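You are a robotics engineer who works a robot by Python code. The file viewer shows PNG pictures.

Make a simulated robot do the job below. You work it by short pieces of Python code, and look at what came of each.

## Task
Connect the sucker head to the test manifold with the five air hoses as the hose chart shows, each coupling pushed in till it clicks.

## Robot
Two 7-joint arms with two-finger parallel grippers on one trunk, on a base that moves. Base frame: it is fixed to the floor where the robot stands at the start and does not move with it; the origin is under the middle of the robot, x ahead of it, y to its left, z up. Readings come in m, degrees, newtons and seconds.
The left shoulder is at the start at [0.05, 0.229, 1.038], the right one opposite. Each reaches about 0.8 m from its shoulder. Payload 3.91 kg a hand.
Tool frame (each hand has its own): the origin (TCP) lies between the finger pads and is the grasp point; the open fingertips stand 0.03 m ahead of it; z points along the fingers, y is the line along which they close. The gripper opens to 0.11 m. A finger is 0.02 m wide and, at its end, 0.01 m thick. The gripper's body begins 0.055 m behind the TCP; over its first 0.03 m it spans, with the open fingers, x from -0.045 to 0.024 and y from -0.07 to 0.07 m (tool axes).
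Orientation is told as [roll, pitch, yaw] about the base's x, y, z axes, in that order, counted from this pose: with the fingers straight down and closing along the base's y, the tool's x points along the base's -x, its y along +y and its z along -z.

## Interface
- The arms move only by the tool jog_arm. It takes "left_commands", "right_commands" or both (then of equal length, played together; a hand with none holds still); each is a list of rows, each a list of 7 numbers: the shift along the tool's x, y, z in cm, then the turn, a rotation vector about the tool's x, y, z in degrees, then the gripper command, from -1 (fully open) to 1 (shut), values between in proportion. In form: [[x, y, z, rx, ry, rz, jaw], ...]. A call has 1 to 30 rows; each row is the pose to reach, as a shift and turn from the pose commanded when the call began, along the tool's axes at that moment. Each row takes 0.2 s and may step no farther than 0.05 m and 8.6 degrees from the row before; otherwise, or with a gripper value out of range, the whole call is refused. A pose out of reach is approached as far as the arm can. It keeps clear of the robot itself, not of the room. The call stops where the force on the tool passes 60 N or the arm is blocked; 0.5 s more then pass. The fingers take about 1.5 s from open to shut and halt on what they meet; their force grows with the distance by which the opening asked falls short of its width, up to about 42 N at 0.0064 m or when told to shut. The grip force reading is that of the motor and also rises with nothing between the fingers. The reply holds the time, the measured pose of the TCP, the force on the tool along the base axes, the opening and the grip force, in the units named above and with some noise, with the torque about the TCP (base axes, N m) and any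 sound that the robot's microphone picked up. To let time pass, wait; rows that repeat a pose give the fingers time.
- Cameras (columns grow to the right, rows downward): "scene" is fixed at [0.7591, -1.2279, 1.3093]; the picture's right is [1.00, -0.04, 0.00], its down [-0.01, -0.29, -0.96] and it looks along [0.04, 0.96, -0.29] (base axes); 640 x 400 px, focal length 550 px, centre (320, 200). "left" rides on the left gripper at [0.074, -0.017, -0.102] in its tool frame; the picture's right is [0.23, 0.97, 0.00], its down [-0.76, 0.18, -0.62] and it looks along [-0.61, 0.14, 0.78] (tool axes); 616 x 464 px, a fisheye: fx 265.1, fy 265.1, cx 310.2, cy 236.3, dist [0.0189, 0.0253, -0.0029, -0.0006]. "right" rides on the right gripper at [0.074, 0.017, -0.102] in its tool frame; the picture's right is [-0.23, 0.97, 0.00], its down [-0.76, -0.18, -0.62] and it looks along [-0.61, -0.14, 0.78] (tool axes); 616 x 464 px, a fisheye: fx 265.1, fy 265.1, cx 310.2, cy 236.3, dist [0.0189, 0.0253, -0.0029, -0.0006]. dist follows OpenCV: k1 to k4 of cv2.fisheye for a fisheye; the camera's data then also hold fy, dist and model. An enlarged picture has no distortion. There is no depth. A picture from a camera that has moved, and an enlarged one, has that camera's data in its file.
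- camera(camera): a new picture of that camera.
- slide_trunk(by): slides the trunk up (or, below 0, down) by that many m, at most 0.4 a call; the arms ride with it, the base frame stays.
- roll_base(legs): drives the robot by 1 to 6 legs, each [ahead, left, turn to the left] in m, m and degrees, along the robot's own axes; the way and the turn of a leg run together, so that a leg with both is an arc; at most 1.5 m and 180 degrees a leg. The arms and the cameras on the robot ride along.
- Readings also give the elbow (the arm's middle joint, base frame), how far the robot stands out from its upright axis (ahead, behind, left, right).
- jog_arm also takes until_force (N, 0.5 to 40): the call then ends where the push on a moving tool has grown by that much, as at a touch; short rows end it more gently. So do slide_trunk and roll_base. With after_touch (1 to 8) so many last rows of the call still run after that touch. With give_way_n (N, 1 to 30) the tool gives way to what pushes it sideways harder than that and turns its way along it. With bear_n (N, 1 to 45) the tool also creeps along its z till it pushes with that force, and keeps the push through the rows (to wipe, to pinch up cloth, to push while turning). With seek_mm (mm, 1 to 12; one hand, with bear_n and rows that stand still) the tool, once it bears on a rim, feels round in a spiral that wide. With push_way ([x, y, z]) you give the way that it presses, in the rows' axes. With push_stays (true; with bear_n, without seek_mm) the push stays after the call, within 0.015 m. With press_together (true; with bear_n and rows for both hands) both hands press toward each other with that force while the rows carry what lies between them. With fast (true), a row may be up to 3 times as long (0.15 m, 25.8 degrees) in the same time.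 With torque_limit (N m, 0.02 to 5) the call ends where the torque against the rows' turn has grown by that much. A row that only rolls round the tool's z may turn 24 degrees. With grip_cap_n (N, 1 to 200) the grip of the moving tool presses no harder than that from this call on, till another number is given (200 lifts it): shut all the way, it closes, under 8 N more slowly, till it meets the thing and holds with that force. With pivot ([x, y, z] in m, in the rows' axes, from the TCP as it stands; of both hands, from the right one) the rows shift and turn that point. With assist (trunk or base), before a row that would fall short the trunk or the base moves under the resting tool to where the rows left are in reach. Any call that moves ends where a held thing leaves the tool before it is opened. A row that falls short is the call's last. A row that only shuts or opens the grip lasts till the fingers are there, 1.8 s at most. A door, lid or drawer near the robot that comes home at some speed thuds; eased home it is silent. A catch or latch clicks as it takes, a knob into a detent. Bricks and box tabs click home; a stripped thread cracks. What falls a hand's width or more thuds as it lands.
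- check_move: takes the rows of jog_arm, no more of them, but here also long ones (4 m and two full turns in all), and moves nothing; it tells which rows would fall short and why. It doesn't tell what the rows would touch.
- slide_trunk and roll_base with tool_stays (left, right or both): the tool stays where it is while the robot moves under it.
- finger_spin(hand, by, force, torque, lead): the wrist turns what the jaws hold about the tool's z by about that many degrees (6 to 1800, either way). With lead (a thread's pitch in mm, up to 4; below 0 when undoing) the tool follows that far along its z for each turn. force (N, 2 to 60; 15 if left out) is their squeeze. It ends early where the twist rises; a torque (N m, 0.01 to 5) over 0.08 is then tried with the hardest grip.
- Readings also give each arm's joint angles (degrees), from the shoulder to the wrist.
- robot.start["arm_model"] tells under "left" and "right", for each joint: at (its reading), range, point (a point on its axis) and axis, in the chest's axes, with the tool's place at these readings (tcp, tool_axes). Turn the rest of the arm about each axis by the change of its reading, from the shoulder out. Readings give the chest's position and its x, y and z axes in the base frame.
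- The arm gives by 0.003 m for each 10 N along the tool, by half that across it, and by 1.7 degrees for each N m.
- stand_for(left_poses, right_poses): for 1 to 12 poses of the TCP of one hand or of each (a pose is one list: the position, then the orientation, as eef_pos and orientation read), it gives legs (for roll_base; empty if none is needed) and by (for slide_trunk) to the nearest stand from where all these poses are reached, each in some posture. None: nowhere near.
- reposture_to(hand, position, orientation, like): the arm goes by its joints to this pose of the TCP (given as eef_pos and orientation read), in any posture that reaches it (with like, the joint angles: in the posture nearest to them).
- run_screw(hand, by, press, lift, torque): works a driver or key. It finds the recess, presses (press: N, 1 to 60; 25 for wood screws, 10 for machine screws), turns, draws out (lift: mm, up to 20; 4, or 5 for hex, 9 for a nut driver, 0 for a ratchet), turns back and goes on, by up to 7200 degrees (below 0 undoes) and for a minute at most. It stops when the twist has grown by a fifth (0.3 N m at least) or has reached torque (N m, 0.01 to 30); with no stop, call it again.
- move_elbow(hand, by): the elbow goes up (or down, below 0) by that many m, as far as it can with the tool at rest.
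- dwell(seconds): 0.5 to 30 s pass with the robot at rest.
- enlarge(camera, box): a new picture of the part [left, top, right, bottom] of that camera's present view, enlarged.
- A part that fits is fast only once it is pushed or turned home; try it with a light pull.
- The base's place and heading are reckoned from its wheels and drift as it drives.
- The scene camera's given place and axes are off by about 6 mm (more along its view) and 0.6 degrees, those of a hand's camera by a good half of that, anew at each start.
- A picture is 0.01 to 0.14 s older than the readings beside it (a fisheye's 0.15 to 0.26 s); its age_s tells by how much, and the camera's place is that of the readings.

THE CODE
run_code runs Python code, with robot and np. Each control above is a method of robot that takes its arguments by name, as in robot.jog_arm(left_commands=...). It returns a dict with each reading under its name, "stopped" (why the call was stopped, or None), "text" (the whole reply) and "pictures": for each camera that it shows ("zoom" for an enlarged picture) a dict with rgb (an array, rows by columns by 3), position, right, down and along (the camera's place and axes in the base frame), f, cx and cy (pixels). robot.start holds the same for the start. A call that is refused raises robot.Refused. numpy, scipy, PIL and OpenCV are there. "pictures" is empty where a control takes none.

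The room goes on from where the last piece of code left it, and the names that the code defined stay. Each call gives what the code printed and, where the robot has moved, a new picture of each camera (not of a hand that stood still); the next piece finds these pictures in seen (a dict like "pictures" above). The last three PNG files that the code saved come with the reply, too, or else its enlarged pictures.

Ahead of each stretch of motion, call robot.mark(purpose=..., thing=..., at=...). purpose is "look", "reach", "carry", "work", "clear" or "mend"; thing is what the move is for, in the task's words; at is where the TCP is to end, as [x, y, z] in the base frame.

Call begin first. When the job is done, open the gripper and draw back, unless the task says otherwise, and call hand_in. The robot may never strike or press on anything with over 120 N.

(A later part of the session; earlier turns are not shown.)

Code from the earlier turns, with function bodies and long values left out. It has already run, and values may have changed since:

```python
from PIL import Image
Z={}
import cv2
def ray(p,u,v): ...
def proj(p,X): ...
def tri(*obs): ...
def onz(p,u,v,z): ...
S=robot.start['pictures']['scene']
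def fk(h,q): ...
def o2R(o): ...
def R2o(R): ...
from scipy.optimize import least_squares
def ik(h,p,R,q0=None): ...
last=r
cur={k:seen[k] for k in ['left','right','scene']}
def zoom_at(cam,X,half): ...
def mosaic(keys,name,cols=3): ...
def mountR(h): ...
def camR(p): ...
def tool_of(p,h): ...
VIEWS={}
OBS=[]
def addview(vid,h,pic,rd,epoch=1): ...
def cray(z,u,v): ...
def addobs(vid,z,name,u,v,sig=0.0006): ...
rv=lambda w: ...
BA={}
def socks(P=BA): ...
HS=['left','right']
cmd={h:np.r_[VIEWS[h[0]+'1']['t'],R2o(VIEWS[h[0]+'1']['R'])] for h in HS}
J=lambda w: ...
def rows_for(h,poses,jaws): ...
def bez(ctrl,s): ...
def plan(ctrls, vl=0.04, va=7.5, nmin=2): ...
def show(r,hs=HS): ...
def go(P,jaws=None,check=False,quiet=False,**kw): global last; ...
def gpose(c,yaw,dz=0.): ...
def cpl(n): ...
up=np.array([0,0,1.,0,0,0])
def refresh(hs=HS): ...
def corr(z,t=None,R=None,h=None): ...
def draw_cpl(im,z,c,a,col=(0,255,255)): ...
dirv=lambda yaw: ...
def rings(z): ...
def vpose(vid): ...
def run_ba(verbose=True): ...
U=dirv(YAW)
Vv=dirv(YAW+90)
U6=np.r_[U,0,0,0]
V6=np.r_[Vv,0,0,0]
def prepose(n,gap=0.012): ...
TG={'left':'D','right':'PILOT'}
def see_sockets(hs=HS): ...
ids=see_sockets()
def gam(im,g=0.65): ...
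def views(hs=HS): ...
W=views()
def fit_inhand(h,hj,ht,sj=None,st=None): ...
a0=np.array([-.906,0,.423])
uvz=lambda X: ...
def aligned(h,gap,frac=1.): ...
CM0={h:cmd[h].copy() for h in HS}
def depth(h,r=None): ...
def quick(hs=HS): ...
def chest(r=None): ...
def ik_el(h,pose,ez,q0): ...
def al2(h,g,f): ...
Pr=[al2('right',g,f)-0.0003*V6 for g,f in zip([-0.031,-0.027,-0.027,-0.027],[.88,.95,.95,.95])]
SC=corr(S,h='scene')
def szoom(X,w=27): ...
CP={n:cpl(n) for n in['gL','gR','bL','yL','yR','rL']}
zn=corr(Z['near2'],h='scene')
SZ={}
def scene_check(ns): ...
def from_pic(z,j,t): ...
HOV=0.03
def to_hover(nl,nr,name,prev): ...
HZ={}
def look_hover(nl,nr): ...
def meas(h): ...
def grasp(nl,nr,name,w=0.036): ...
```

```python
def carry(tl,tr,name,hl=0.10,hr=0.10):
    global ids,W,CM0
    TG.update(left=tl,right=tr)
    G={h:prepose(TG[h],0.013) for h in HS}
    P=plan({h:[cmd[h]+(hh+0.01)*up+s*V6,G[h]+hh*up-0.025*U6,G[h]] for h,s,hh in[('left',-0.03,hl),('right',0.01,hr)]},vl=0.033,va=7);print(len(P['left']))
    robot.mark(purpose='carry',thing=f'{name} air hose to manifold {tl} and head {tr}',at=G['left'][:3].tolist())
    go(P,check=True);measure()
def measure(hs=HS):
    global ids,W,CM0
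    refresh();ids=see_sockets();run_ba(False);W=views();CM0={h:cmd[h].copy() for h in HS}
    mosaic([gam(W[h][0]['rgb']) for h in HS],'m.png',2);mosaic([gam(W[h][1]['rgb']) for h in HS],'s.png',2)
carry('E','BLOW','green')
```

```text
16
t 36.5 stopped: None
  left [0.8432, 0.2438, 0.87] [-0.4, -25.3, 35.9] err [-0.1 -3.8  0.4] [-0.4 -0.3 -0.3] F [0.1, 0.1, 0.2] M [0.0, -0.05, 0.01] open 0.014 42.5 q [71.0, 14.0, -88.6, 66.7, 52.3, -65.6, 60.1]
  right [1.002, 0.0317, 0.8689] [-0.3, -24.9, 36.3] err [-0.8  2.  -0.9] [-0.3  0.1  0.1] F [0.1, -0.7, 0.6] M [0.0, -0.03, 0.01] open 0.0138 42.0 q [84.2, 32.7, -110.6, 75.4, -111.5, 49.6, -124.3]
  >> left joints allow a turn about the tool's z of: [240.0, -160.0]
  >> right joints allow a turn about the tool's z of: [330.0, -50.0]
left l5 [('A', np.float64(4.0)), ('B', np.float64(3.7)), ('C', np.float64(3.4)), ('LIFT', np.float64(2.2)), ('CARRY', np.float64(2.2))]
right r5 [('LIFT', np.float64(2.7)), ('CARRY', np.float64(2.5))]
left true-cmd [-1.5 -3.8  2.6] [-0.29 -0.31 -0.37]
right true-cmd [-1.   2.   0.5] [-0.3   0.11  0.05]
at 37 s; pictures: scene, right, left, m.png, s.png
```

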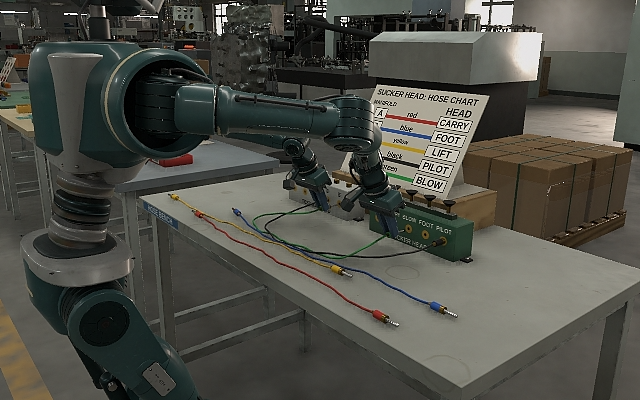

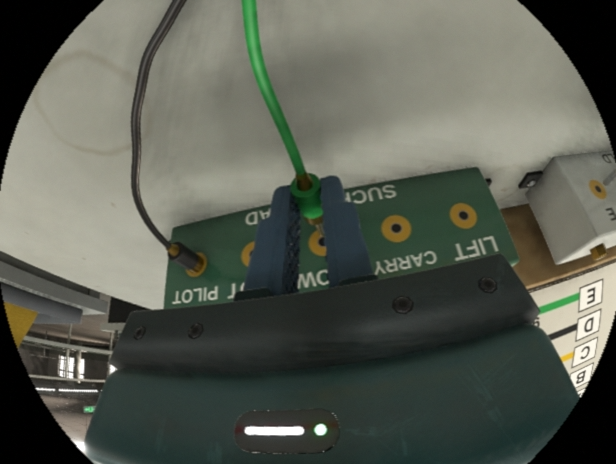

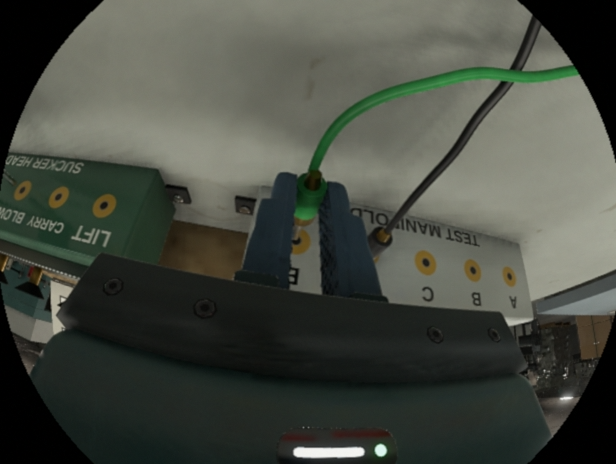

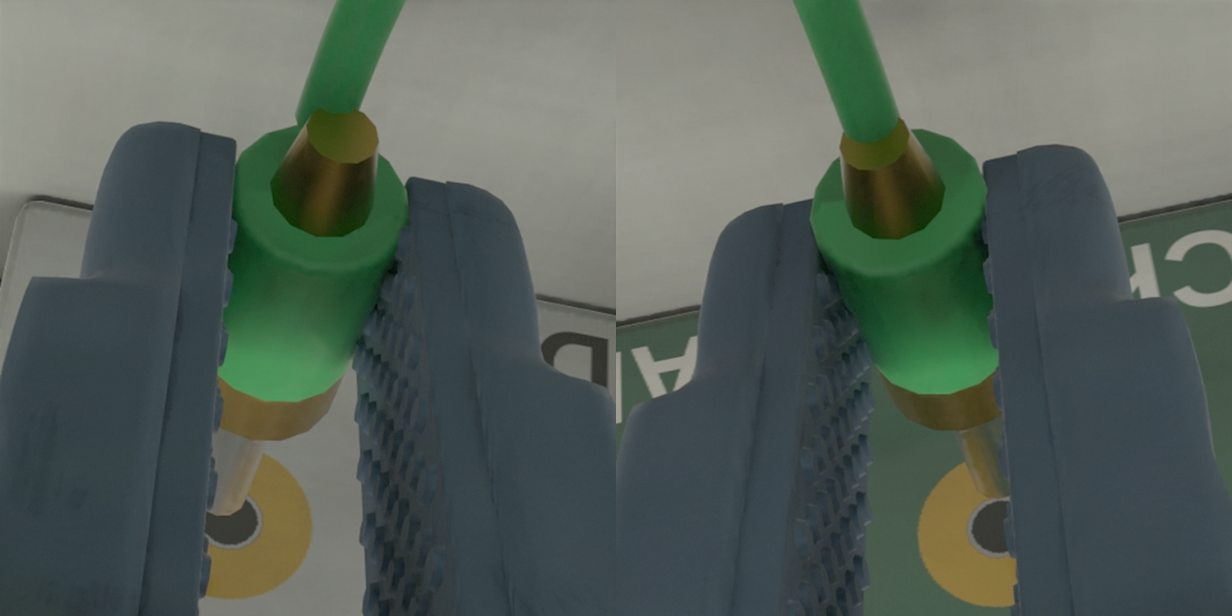

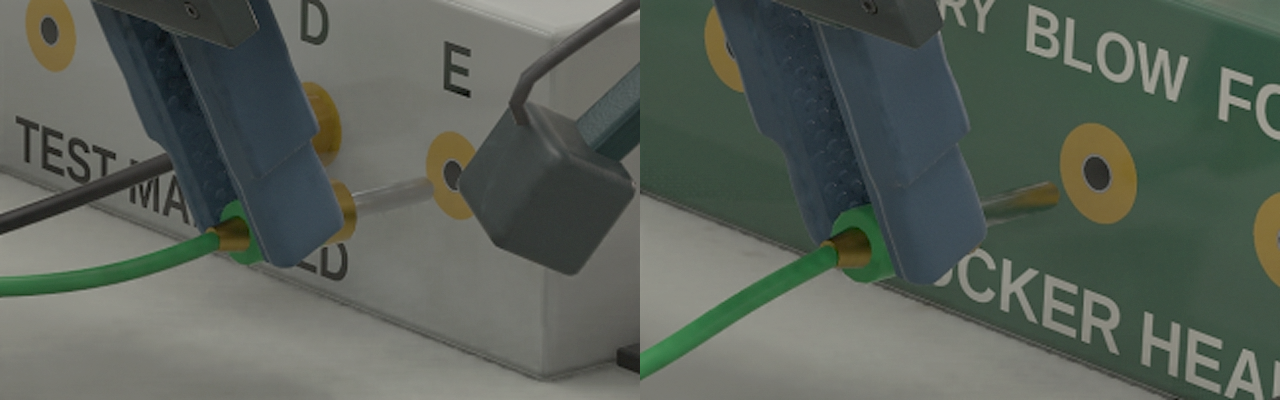

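```python
def onface(z,u,v,X0):
    o,d=ray(z,u,v);X=o+d*((X0-o)@U)/(d@U);return np.array([(X-X0)@Vv,X[2]-X0[2]])
def ring_off(h,R_=None):
    z=W[h][0];X0=socks()[TG[h]]
    im=cv2.GaussianBlur(z['rgb'],(0,0),0.8).astype(float);m=((im[...,0]-im[...,2])/(im[...,0]+im[...,2]+1)>0.25).astype(np.uint8)
    cs,_=cv2.findContours(m,cv2.RETR_LIST,cv2.CHAIN_APPROX_NONE);pts=np.vstack([c[:,0] for c in cs])+.5
    Q=np.array([onface(z,u,v,X0) for u,v in pts if v<614]);rr=np.linalg.norm(Q,axis=1);Q=Q[(rr>.006)&(rr<.016)]*1000
    best=max(((np.abs(np.hypot(Q[:,0]-a,Q[:,1]-b)-Rr)<.2).sum(),a,b,Rr) for a in np.arange(-4,4,.2) for b in np.arange(-4,4,.2) for Rr in np.arange(10,11.9,.2))
    x=np.array(best[1:]);inl=np.abs(np.hypot(Q[:,0]-x[0],Q[:,1]-x[1])-x[2])<.3
    x=least_squares(lambda x:np.hypot(Q[inl,0]-x[0],Q[inl,1]-x[1])-x[2],x).x;print(h,'ring off v,z,R',x.round(2),inl.sum());return x
run_ba()
print(BA['vl5'],BA['vr5'],last['chest position'],last['robot x, y, heading'])
for h in HS:ring_off(h);print(tool_of(cur[h],h)[0],last[h+'_eef_pos'])
a=fit_inhand('left',(342,136),(225,493),(217,239),(424,187))
b=fit_inhand('right',(874-616,142),(996-616,476),(829-640,253),(1049-640,194))
mosaic([a[0],b[0]],'m.png',2);mosaic([a[1],b[1]],'s.png',2)
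```

```text
cost 40.86621265751289 113 []
cl [-7.   2.4  9.1 -1.4 -1.   2.5] +- [0.5 0.2 0.7 2.3 1.4 1. ]
cr [-2.3 -1.3  4.6 -4.2  5.5  6.8] +- [0.4 0.2 0.7 1.7 1.3 1. ]
fin [-0.4  9.6  0.7 28.8] +- [0.4 0.1 0.2 0.8]
sock [ 835.7  378.5  845.1 1060.4   71.6  845.2  632.2  631.7   55.1] +- [0.4 0.4 0.7 0.5 0.4 0.6 1.7 1.4 0.1]
[-0.0012 -0.0002  0.0027  0.0018  0.0008 -0.0004] [ 0.0001  0.0002  0.0022  0.0008  0.0001 -0.0001] [0.3856, -0.1621, 1.1983] [0.3833, -0.1626, 36.4]
left ring off v,z,R [ 0.13  0.16 10.91] 217
[0.8428 0.2443 0.8692] [0.8432, 0.2438, 0.87]
right ring off v,z,R [ 0.15  0.26 11.03] 216
[1.0014 0.0314 0.8672] [1.002, 0.0317, 0.8689]
left c [-7.3  0.6 33.6] nose up [2.1 0.4] cost 17.6 tip-socket uvz [-8.7 -1.9  1.8]
right c [-2.9 -0.2 29.8] nose up [ 0.  -0.2] cost 11.5 tip-socket uvz [-10.6   1.8  -0.9]
at 37 s; pictures: m.png, s.png
```

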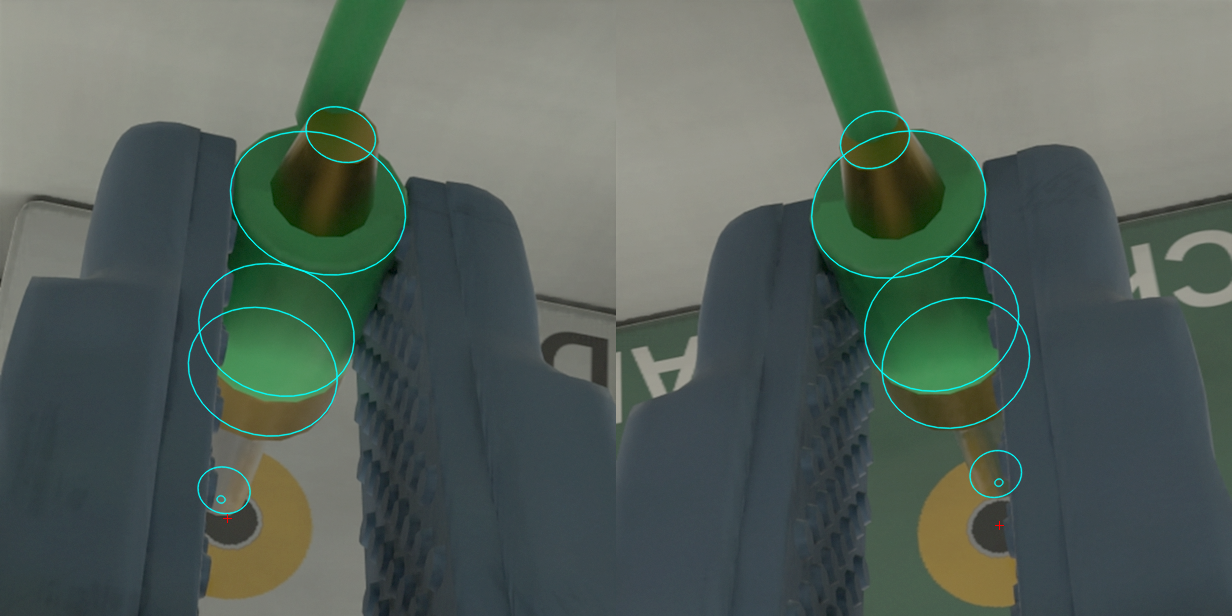

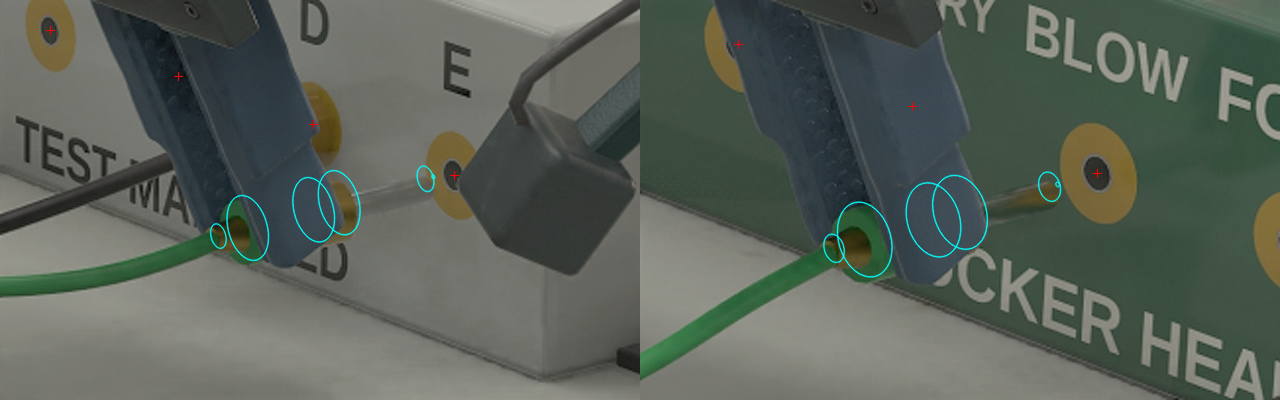

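```python
def drop(vs):
    global OBS
    for v in vs:VIEWS.pop(v,None);BA.pop('v'+v,None)
    OBS[:]=[o for o in OBS if o[0] not in vs]
old=W
drop(['l5','r5']);run_ba(False)
measure()
print([W[h][0]['age_s'] for h in HS],[np.abs(W[h][0]['rgb'].astype(int)-old[h][0]['rgb']).mean() for h in HS])
for h in HS:print(tool_of(cur[h],h)[0],last[h+'_eef_pos'])
```

```text
left l6 [('A', np.float64(4.0)), ('B', np.float64(3.7)), ('C', np.float64(3.4)), ('LIFT', np.float64(2.2)), ('CARRY', np.float64(2.2))]
right r6 [('LIFT', np.float64(2.7)), ('CARRY', np.float64(2.5))]
left true-cmd [-1.5 -3.7  2.6] [-0.29 -0.31 -0.37]
right true-cmd [-1.   2.   0.5] [-0.3   0.11  0.05]
[0.244, 0.201] [np.float64(5.74538813459268), np.float64(6.389265158542756)]
[0.8428 0.2443 0.8692] [0.8432, 0.2438, 0.87]
[1.0014 0.0314 0.8672] [1.002, 0.0317, 0.8689]
at 37 s; pictures: m.png, s.png
```

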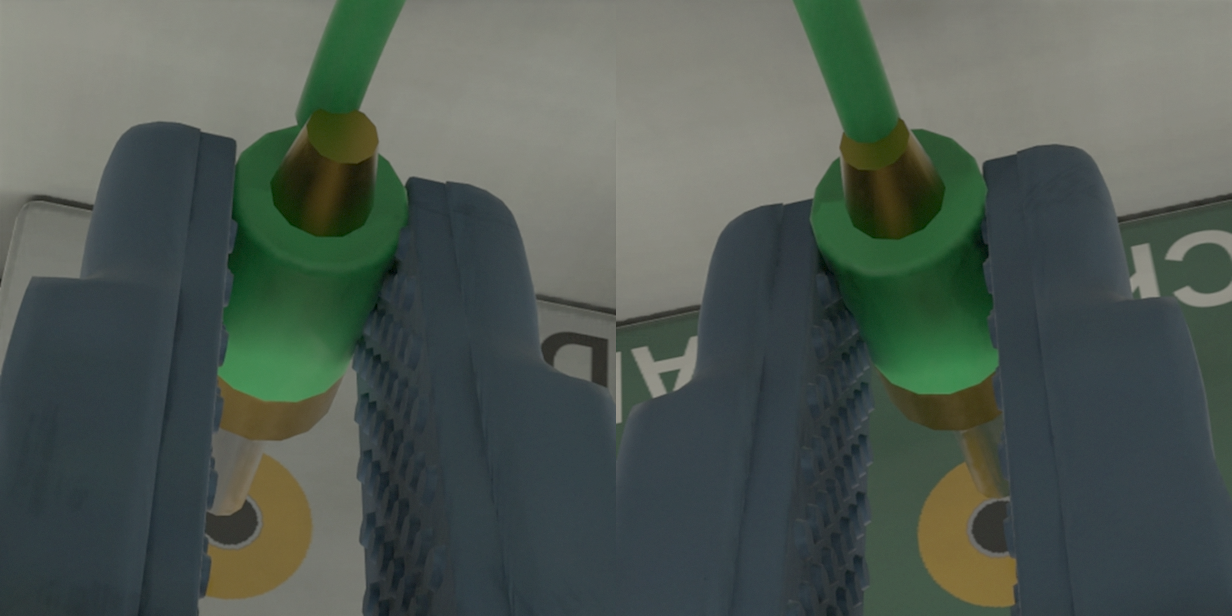

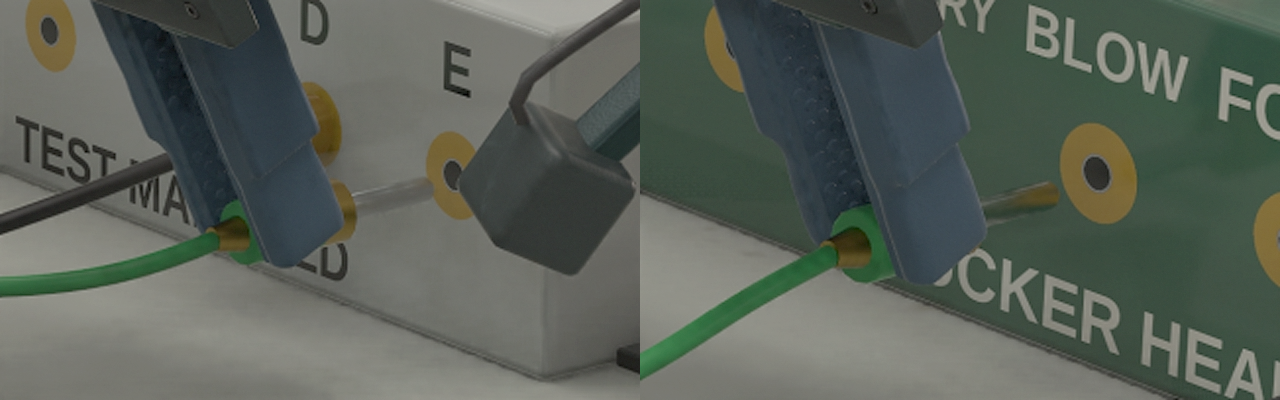

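```python
drop(['l6','r6'])
VIEWS['l2']['t']=VIEWS['l2']['t']+[0,0,0.003]
run_ba(False)
last=robot.dwell(seconds=0.5);show(last)
measure()
for h in HS:ring_off(h)
a=fit_inhand('left',(342,136),(225,493),(217,239),(424,187))
b=fit_inhand('right',(874-616,142),(996-616,476),(829-640,253),(1049-640,194))
mosaic([a[0],b[0]],'m.png',2);mosaic([a[1],b[1]],'s.png',2)
```

```text
t 37.0 stopped: None
  left [0.8428, 0.2438, 0.8702] [-0.3, -25.3, 35.9] err [-0.5 -3.8  0.6] [-0.3 -0.3 -0.3] F [-0.2, 0.9, 0.7] M [-0.02, 0.01, 0.0] open 0.014 42.0 q [71.1, 14.1, -88.6, 66.8, 52.3, -65.6, 60.2]
  right [1.0018, 0.0317, 0.8689] [-0.3, -25.0, 36.2] err [-1.   2.  -0.9] [-0.3  0.   0. ] F [0.5, 0.6, -0.8] M [-0.01, 0.0, 0.01] open 0.0138 42.5 q [84.2, 32.7, -110.6, 75.5, -111.5, 49.6, -124.2]
  >> left_mean force: [-0.17, -0.1, -0.26]
  >> right_mean force: [0.54, -0.61, 0.03]
left l7 [('A', np.float64(0.6)), ('B', np.float64(0.5)), ('C', np.float64(0.6)), ('LIFT', np.float64(0.4)), ('CARRY', np.float64(0.5))]
right r7 [('LIFT', np.float64(0.8)), ('CARRY', np.float64(0.6))]
left true-cmd [-0.5 -3.8 -0.2] [-0.35 -0.28 -0.3 ]
right true-cmd [-1.4  2.  -1.1] [-0.31  0.07 -0.02]
left ring off v,z,R [ 0.22  0.07 10.81] 177
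right ring off v,z,R [ 0.22  0.21 11.16] 164
left c [-5.6  0.2 30.6] nose up [1.2 0.5] cost 3.8 tip-socket uvz [-10.5  -2.9  -0. ]
right c [-2.4 -0.2 29. ] nose up [-0.2 -0.2] cost 1.4 tip-socket uvz [-11.5   1.7  -2.2]
at 37 s; pictures: scene, m.png, s.png
```

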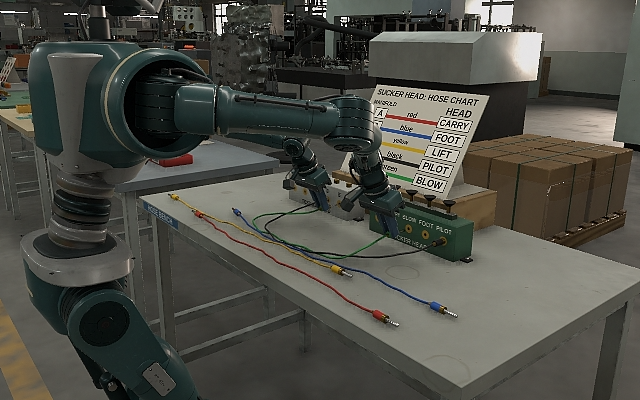

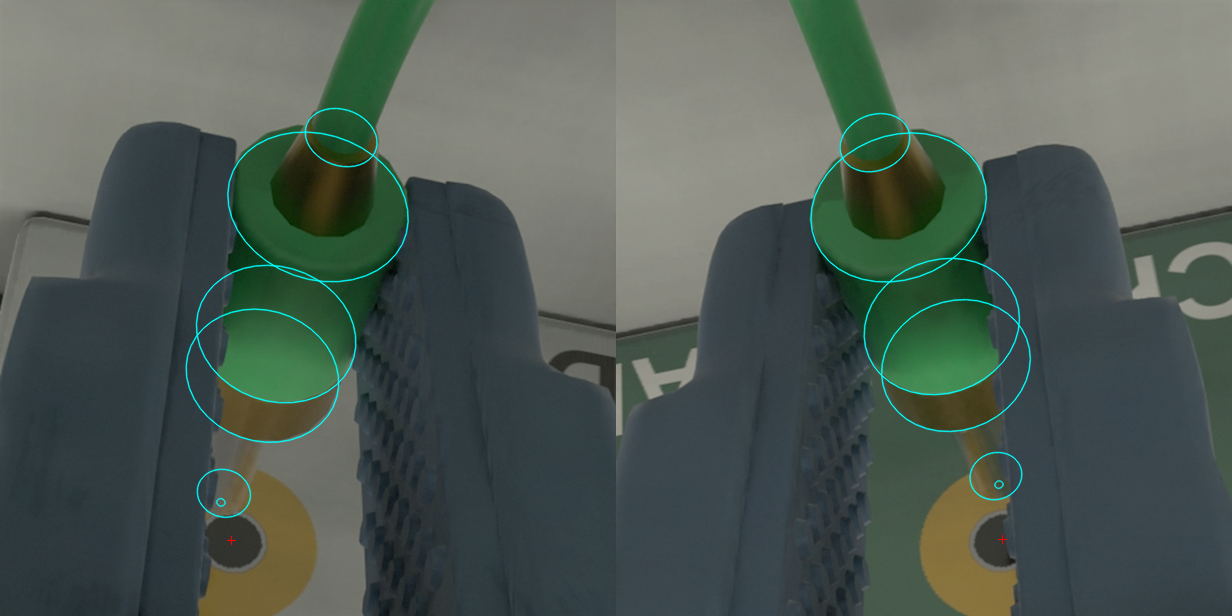

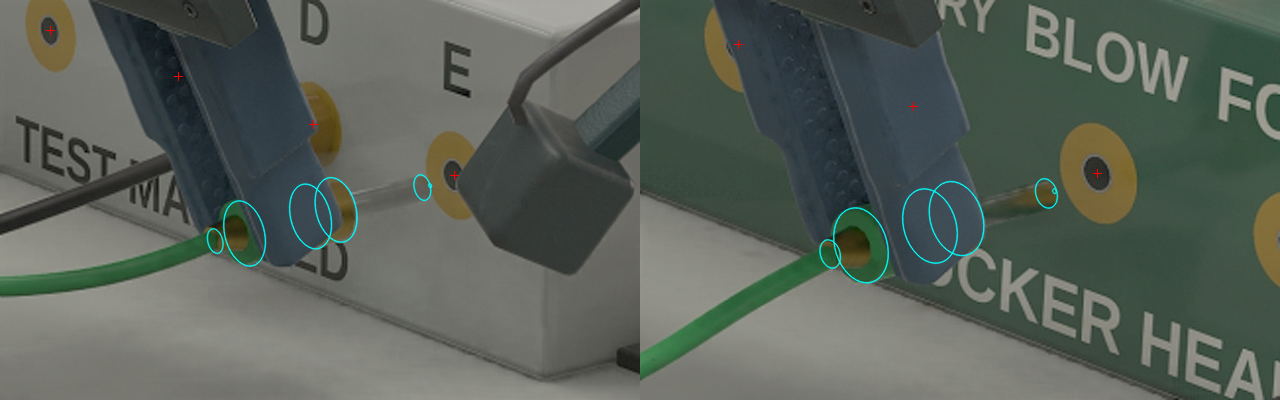

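```python
BI={'left':0.0006,'right':-0.0003}
def at(h,d):return aligned(h,-d)+BI[h]*V6
def slide_in(name):
    for h in HS:
        c=robot.check_move(**{h+'_commands':rows_for(h,[at(h,0.0),at(h,0.02),at(h,0.038)],[1]*3)})
        if 'every row is in reach' not in c['text']:raise RuntimeError(c['text'])
    robot.mark(purpose='work',thing=f"{name} hose couplings into manifold {TG['left']} and head {TG['right']}",at=at('left',.03)[:3].tolist())
    r=go({h:[at(h,d) for d in[-0.007,-0.003,0.001,0.006,0.011,0.016]] for h in HS},until_force=11)
    d=[depth(h) for h in HS];return (not r['stopped']) and min(d)>0.011
HOME=[0.021,0.026,0.030,0.034,0.0365,0.0365,0.0365];PULL=[0.032,0.028,0.0275,0.0275]
if slide_in('green'):
    r=go({'left':[at('left',d) for d in HOME]});depth('left')
quick()
```

```text
t 38.7 stopped: None
  left [0.8619, 0.2594, 0.8716] [-0.1, -23.6, 36.1] err [-1.6 -6.5  0.4] [-0.4 -0.  -0.4] F [-2.8, -3.0, -1.6] M [-0.1, 0.09, -0.09] open 0.014 42.2 q [71.7, 9.8, -86.7, 55.8, 56.2, -64.7, 52.6]
  right [1.0217, 0.0437, 0.8724] [0.2, -25.0, 36.1] err [-4.6 -0.3  0.7] [-0.1  0.3 -0.1] F [-4.4, -3.1, 0.5] M [-0.01, 0.05, -0.01] open 0.0138 42.0 q [83.3, 29.6, -109.0, 67.4, -107.0, 48.9, -130.8]
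  >> left joints allow a turn about the tool's z of: [230.0, -160.0]
  >> right joints allow a turn about the tool's z of: [330.0, -40.0]
left tip uvz [13.4 -1.2  0.3] F uvz [-4.  -0.8 -1.6]
right tip uvz [12.  -0.2  1.6] F uvz [-5.4  0.1  0.5]
t 40.3 stopped: None
  left [0.8752, 0.2707, 0.8712] [0.2, -22.9, 36.1] err [-4.8 -7.3 -0. ] [-0.1  0.7 -0.4] F [-11.6, -9.1, -1.2] M [-0.17, 0.28, -0.02] open 0.014 41.9 q [72.0, 5.8, -85.4, 46.7, 58.2, -63.3, 46.8]
  >> left_mean force: [-11.71, -9.3, -1.09]
  >> right_mean force: [-3.27, -0.34, -1.12]
  >> left joints allow a turn about the tool's z of: [220.0, -130.0]
  >> heard: snap
left tip uvz [30.5  0.4 -0.8] F uvz [-14.9  -0.6  -1.1]
at 40 s; pictures: scene, right, left, m.png, s.png
```

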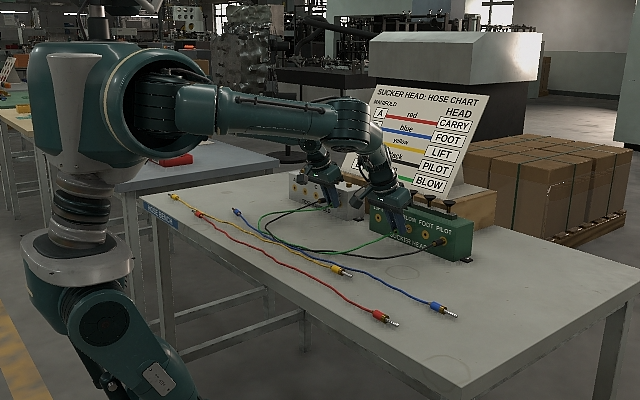

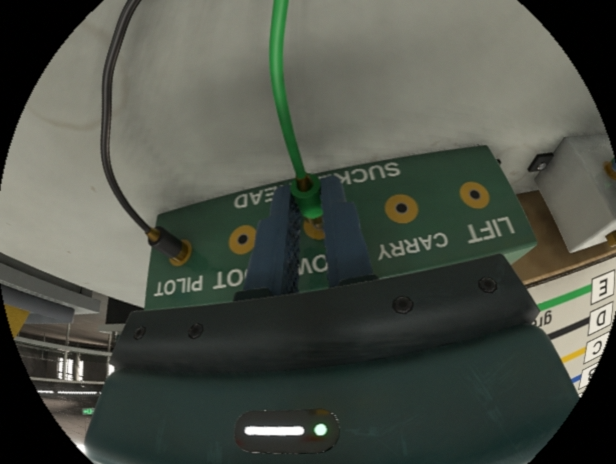

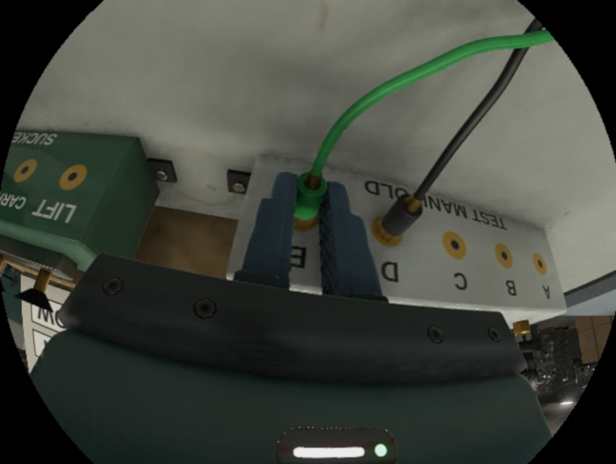

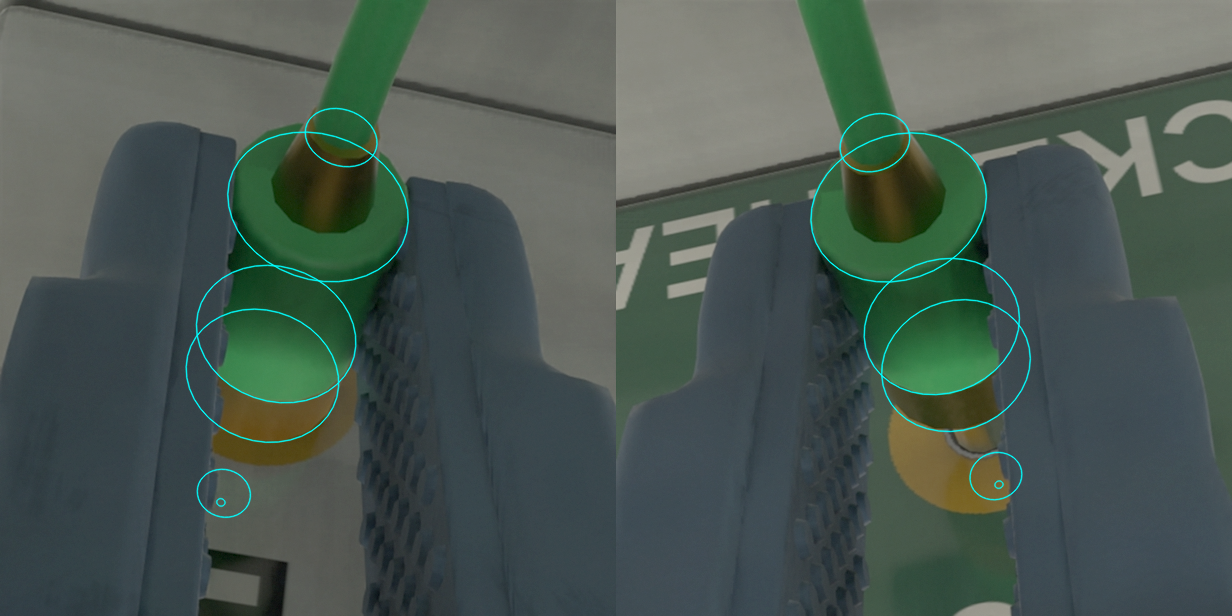

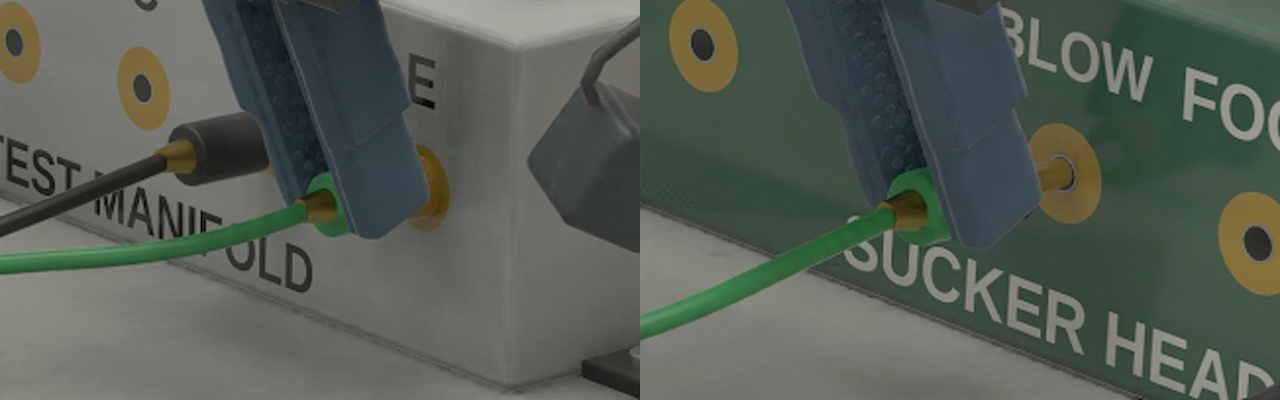

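```python
def fu(h):return float(np.array(last.get(h+'_mean force',last[h+'_ft_force']))@U)
def pull_rows(h,n):
    d=(-fu(h)+6.5)/2900;return [cmd[h]-min(1,(i+1)/2)*d*U6 for i in range(n)]
def right_home(name):
    robot.mark(purpose='work',thing=f"{name} hose coupling home in {TG['right']}, light pull at both",at=at('right',.03)[:3].tolist())
    r=go({'right':[at('right',d) for d in HOME],'left':pull_rows('left',len(HOME))});depth('left');depth('right')
    if 'heard' in r:
        r=go({'right':pull_rows('right',4),'left':[cmd['left']+0.002*U6]*4});depth('left');depth('right');return True
right_home('green')
quick()
scene_check(['bL','bR','yL','yR'])
z=robot.enlarge(camera='scene',box=[160,160,470,354]);Image.fromarray(z['pictures']['zoom']['rgb']).resize((1280,800),Image.LANCZOS).save('o.png')
```

```text
t 41.8 stopped: None
  right [1.0372, 0.0547, 0.8708] [0.1, -24.2, 36.2] err [-5.6 -1.4 -0.9] [-0.2  1.1 -0. ] F [-13.3, -9.1, 3.0] M [-0.15, 0.21, 0.02] open 0.0139 42.1 q [82.2, 26.3, -107.5, 60.0, -103.1, 49.1, -136.7]
  left [0.8747, 0.2714, 0.8706] [-0.1, -24.3, 35.9] err [ 0.6 -2.3 -0.6] [-0.4 -0.7 -0.6] F [8.6, 0.3, -4.3] M [-0.06, -0.12, -0.13] open 0.014 41.7 q [71.7, 7.1, -85.6, 49.3, 56.7, -62.7, 48.6]
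  >> left_mean force: [7.69, 1.1, -5.11]
  >> right_mean force: [-12.63, -9.29, 1.96]
  >> left joints allow a turn about the tool's z of: [220.0, -130.0]
  >> right joints allow a turn about the tool's z of: [320.0, -30.0]
  >> heard: snap
left tip uvz [31.1  0.7  0.1] F uvz [ 6.9 -3.7 -5.1]
right tip uvz [30.6 -0.5 -0.8] F uvz [-15.7  -0.    2. ]
t 42.7 stopped: None
  right [1.0368, 0.0544, 0.8704] [0.3, -25.4, 36.0] err [ 0.1  2.8 -1.3] [-0.  -0.1 -0.2] F [1.0, 1.6, -2.6] M [-0.01, -0.03, 0.08] open 0.0139 41.6 q [82.3, 27.2, -107.9, 61.7, -104.8, 48.2, -134.9]
  left [0.8748, 0.2714, 0.8707] [-0.2, -24.0, 36.1] err [-0.9 -3.4 -0.5] [-0.5 -0.4 -0.4] F [1.6, -1.8, -2.1] M [-0.02, -0.07, -0.13] open 0.014 42.1 q [71.8, 7.0, -85.6, 49.3, 56.9, -63.0, 48.5]
  >> left_mean force: [1.52, -2.55, -1.81]
  >> right_mean force: [1.37, 2.36, -2.54]
  >> left joints allow a turn about the tool's z of: [220.0, -130.0]
  >> right joints allow a turn about the tool's z of: [320.0, -30.0]
left tip uvz [31.1  0.8 -0.1] F uvz [-0.3 -3.  -1.8]
right tip uvz [30.7 -0.5  0. ] F uvz [ 2.5  1.1 -2.5]
at 43 s; pictures: scene, right, m.png, s.png, o.png
```

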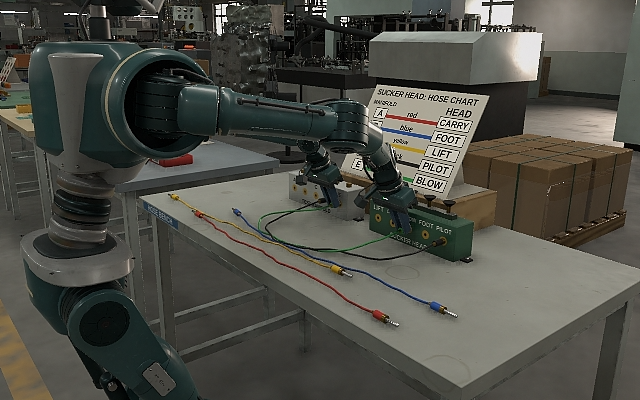

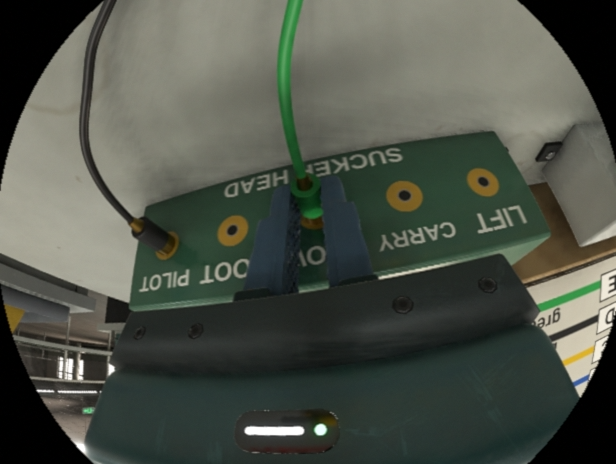

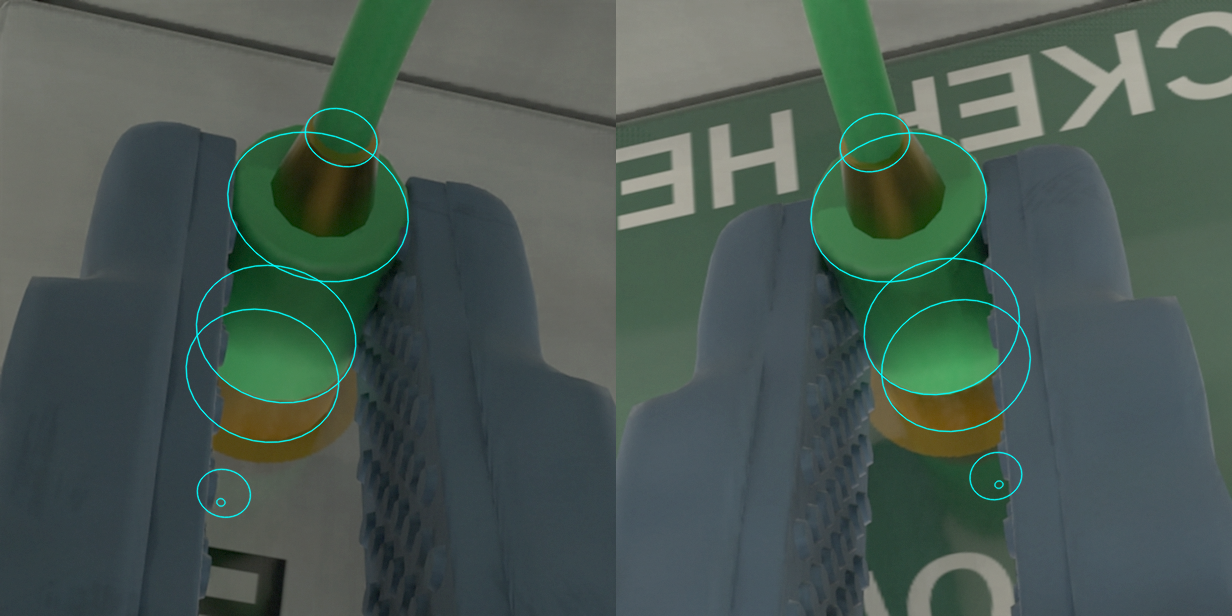

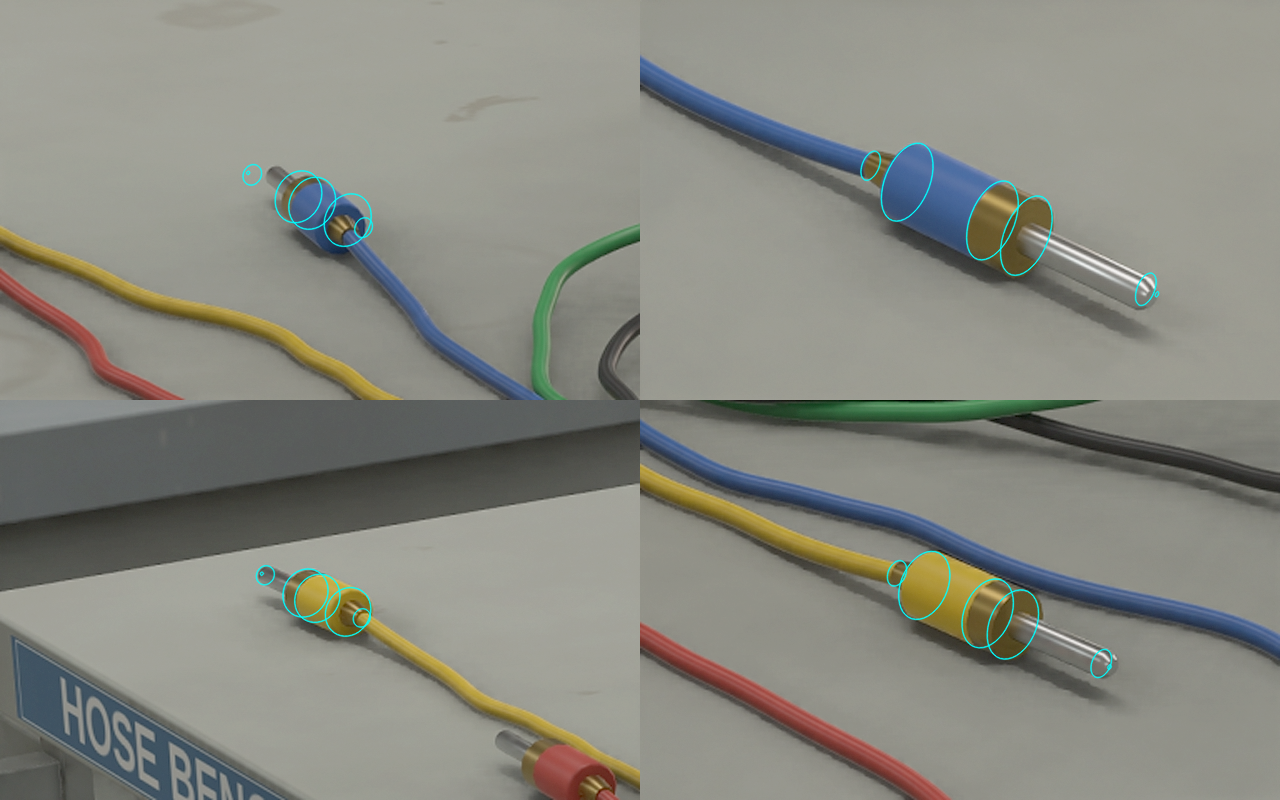

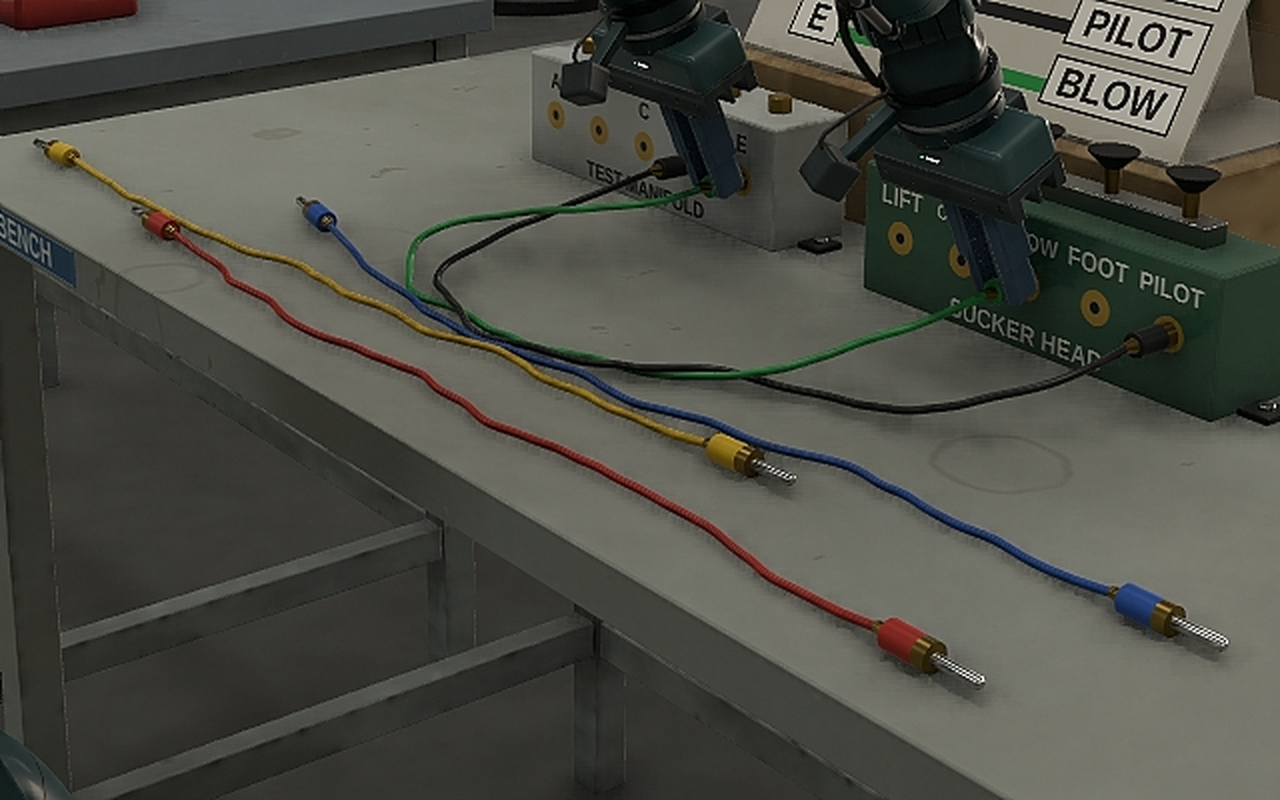

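```python
CP['bL']=from_pic(SZ['bL'],(347,235),(275,175))
r=go({'right':[cmd['right']-0.0013*U6]});d=depth('right');assert d>0.029
def look_hover(nl,nr):
    global last
    last=robot.dwell(seconds=0.5)
    refresh();ims=[]
    for h,n in[('left',nl),('right',nr)]:
        z=zoom_at(h,(310,162),52);HZ[h]=z=corr(z);ims.append(draw_cpl(gam(z['rgb']),z,CP[n][0],dirv(CP[n][1])))
    mosaic(ims,'m.png',2)
# bring the book-kept command in line with what was measured at rest
for h in HS:
    t,R=vpose(ids[h]);cmd[h]=cmd[h]+np.r_[t,R2o(R)]-CM0[h]
to_hover('bL','bR','blue','green')
```

```text
len 65.3 [0.6    0.3271 0.808 ] 114.9
t 43.0 stopped: None
  right [1.0368, 0.0544, 0.8704] [0.3, -25.4, 36.0] err [ 1.2  3.6 -1.3] [-0.  -0.1 -0.2] F [3.9, 2.8, -2.8] M [0.03, -0.03, 0.07] open 0.0139 41.6 q [82.4, 27.2, -107.9, 61.8, -105.0, 48.2, -134.7]
  >> right joints allow a turn about the tool's z of: [320.0, -40.0]
right tip uvz [30.7 -0.5  0. ] F uvz [ 4.8 -0.  -2.8]
15
[0.036, 0.0362]
t 47.6 stopped: None
  left [0.6042, 0.3165, 0.8634] [0.2, -25.0, 115.0] err [-1.2  1.2  1.5] [0.2 0.  0.1] F [0.0, 0.9, -0.2] M [0.04, -0.02, -0.01] open 0.036 0.0 q [60.6, 40.9, -80.5, 98.3, 49.4, -101.4, 135.1]
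  right [1.0424, -0.275, 0.8624] [-0.1, -24.9, -51.5] err [ 0.6 -2.7  0.5] [-0.1  0.1  0.1] F [0.5, -0.1, -0.2] M [-0.01, -0.01, 0.04] open 0.0362 0.2 q [85.2, 61.5, -113.8, 85.9, -114.1, 73.5, -58.1]
  >> left joints allow a turn about the tool's z of: [320.0, -50.0]
  >> right joints allow a turn about the tool's z of: [230.0, -110.0]
at 48 s; pictures: scene, right, left, m.png
```

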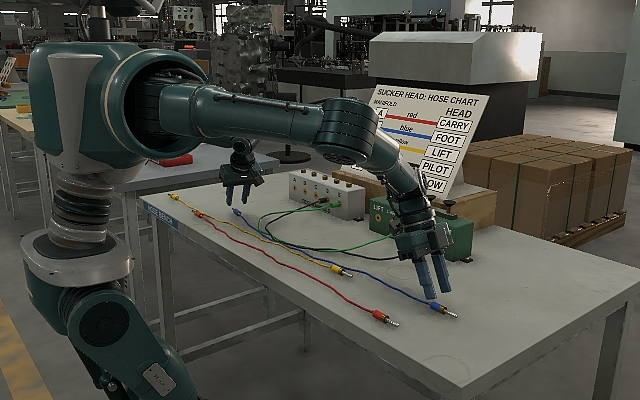

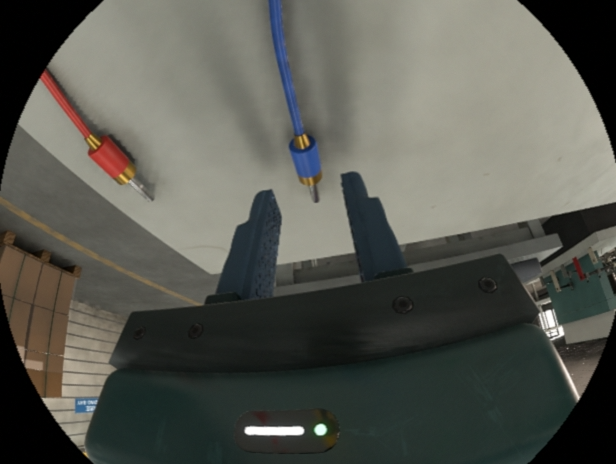

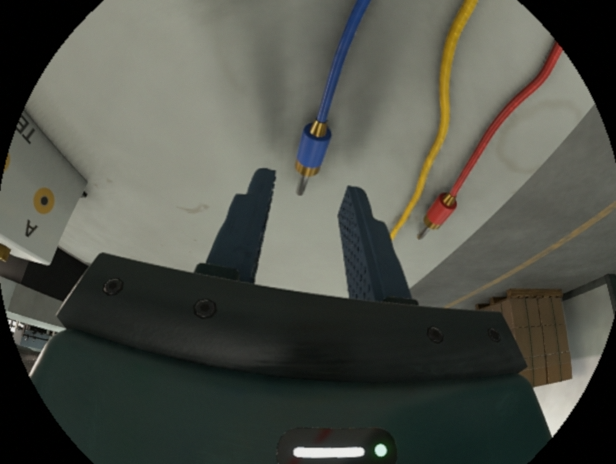

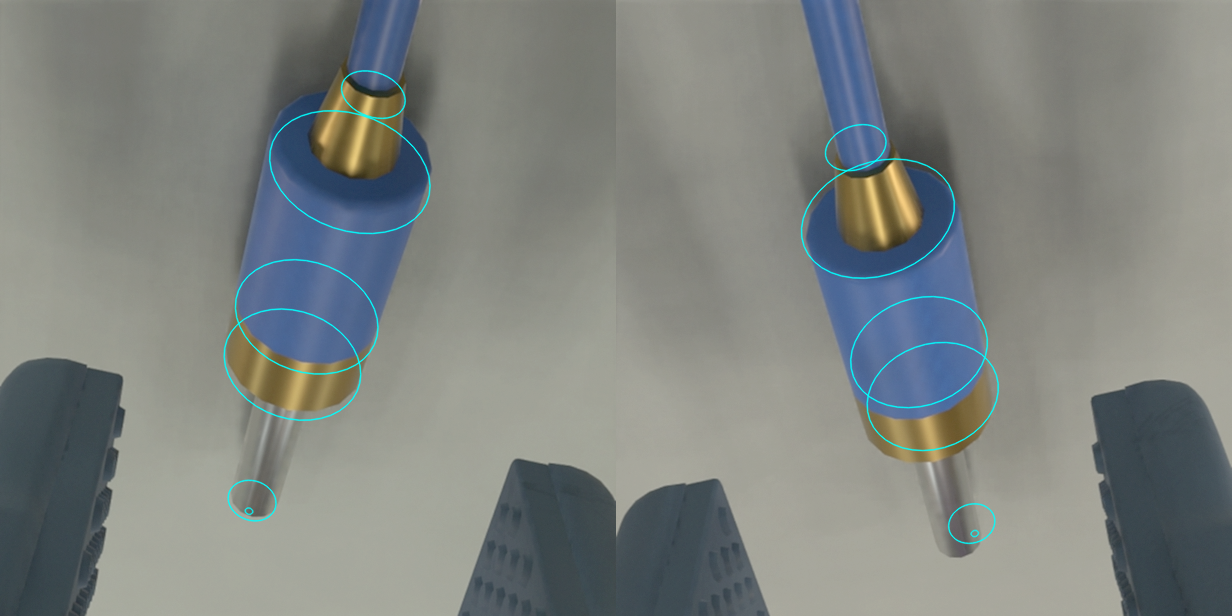

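```python
CP['bL']=from_pic(HZ['left'],(374,75),(256,498));CP['bR']=from_pic(HZ['right'],(866-616,156),(957-616,537))
AOFF=0.012
def grasp(nl,nr,name,w=0.036,wl=None):
    G={}
    for h,n in[('left',nl),('right',nr)]:
        e=meas(h)-cmd[h];print(h,'offset',e);cmd[h]=cmd[h]+e*[1,1,1,.7,.7,.7];G[h]=gpose(*CP[n],dz=0.0003)
    P=plan({h:[G[h]+0.015*up,G[h]] for h in HS},vl=0.014)
    robot.mark(purpose='reach',thing=name+' air hose, both couplings',at=G['left'][:3].tolist())
    n=len(P['left']);go({h:list(P[h])+[P[h][-1]]*3 for h in HS},{h:[J(wl if (wl and h=='left') else w)]*(n+1)+[1,1] for h in HS})
    refresh();ims=[]
    for h in HS:
        z=zoom_at(h,(310,205),52);t,R=tool_of(z,h);z=corr(z,t,R);ims.append(draw_cpl(gam(z['rgb']),z,t+R@[-.0015,0,.0277],R@a0))
    mosaic(ims,'m.png',2)
grasp('bL','bR','blue')
```

```text
len 66.3 [0.6007 0.326  0.808 ] 115.6
len 66.3 [ 1.0507 -0.2842  0.808 ] -54.4
left offset [-0.0017  0.0016  0.0015  0.2064 -0.0149  0.1077]
right offset [ 0.0002 -0.0018  0.0001 -0.1463  0.1718  0.1856]
t 50.4 stopped: None
  left [0.6082, 0.3153, 0.8326] [0.2, -25.1, 115.4] err [2.3 0.1 0.4] [ 0.2 -0.1 -0.2] F [-0.7, -0.8, 0.6] M [-0.01, 0.02, 0.0] open 0.0143 42.6 q [58.8, 38.8, -82.9, 94.0, 47.5, -97.5, 136.0]
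  right [1.0446, -0.2712, 0.8328] [-0.1, -24.9, -54.3] err [0.9 3.3 0.6] [-0.1  0.1  0.1] F [0.7, -0.3, 0.2] M [-0.01, 0.02, -0.04] open 0.0144 42.0 q [81.2, 58.1, -113.9, 80.8, -113.6, 70.8, -55.4]
  >> left_mean force: [-0.01, -0.01, 0.08]
  >> right_mean force: [-0.05, -0.38, 0.07]
  >> left joints allow a turn about the tool's z of: [320.0, -90.0]
  >> right joints allow a turn about the tool's z of: [230.0, -120.0]
at 50 s; pictures: scene, right, left, m.png
```

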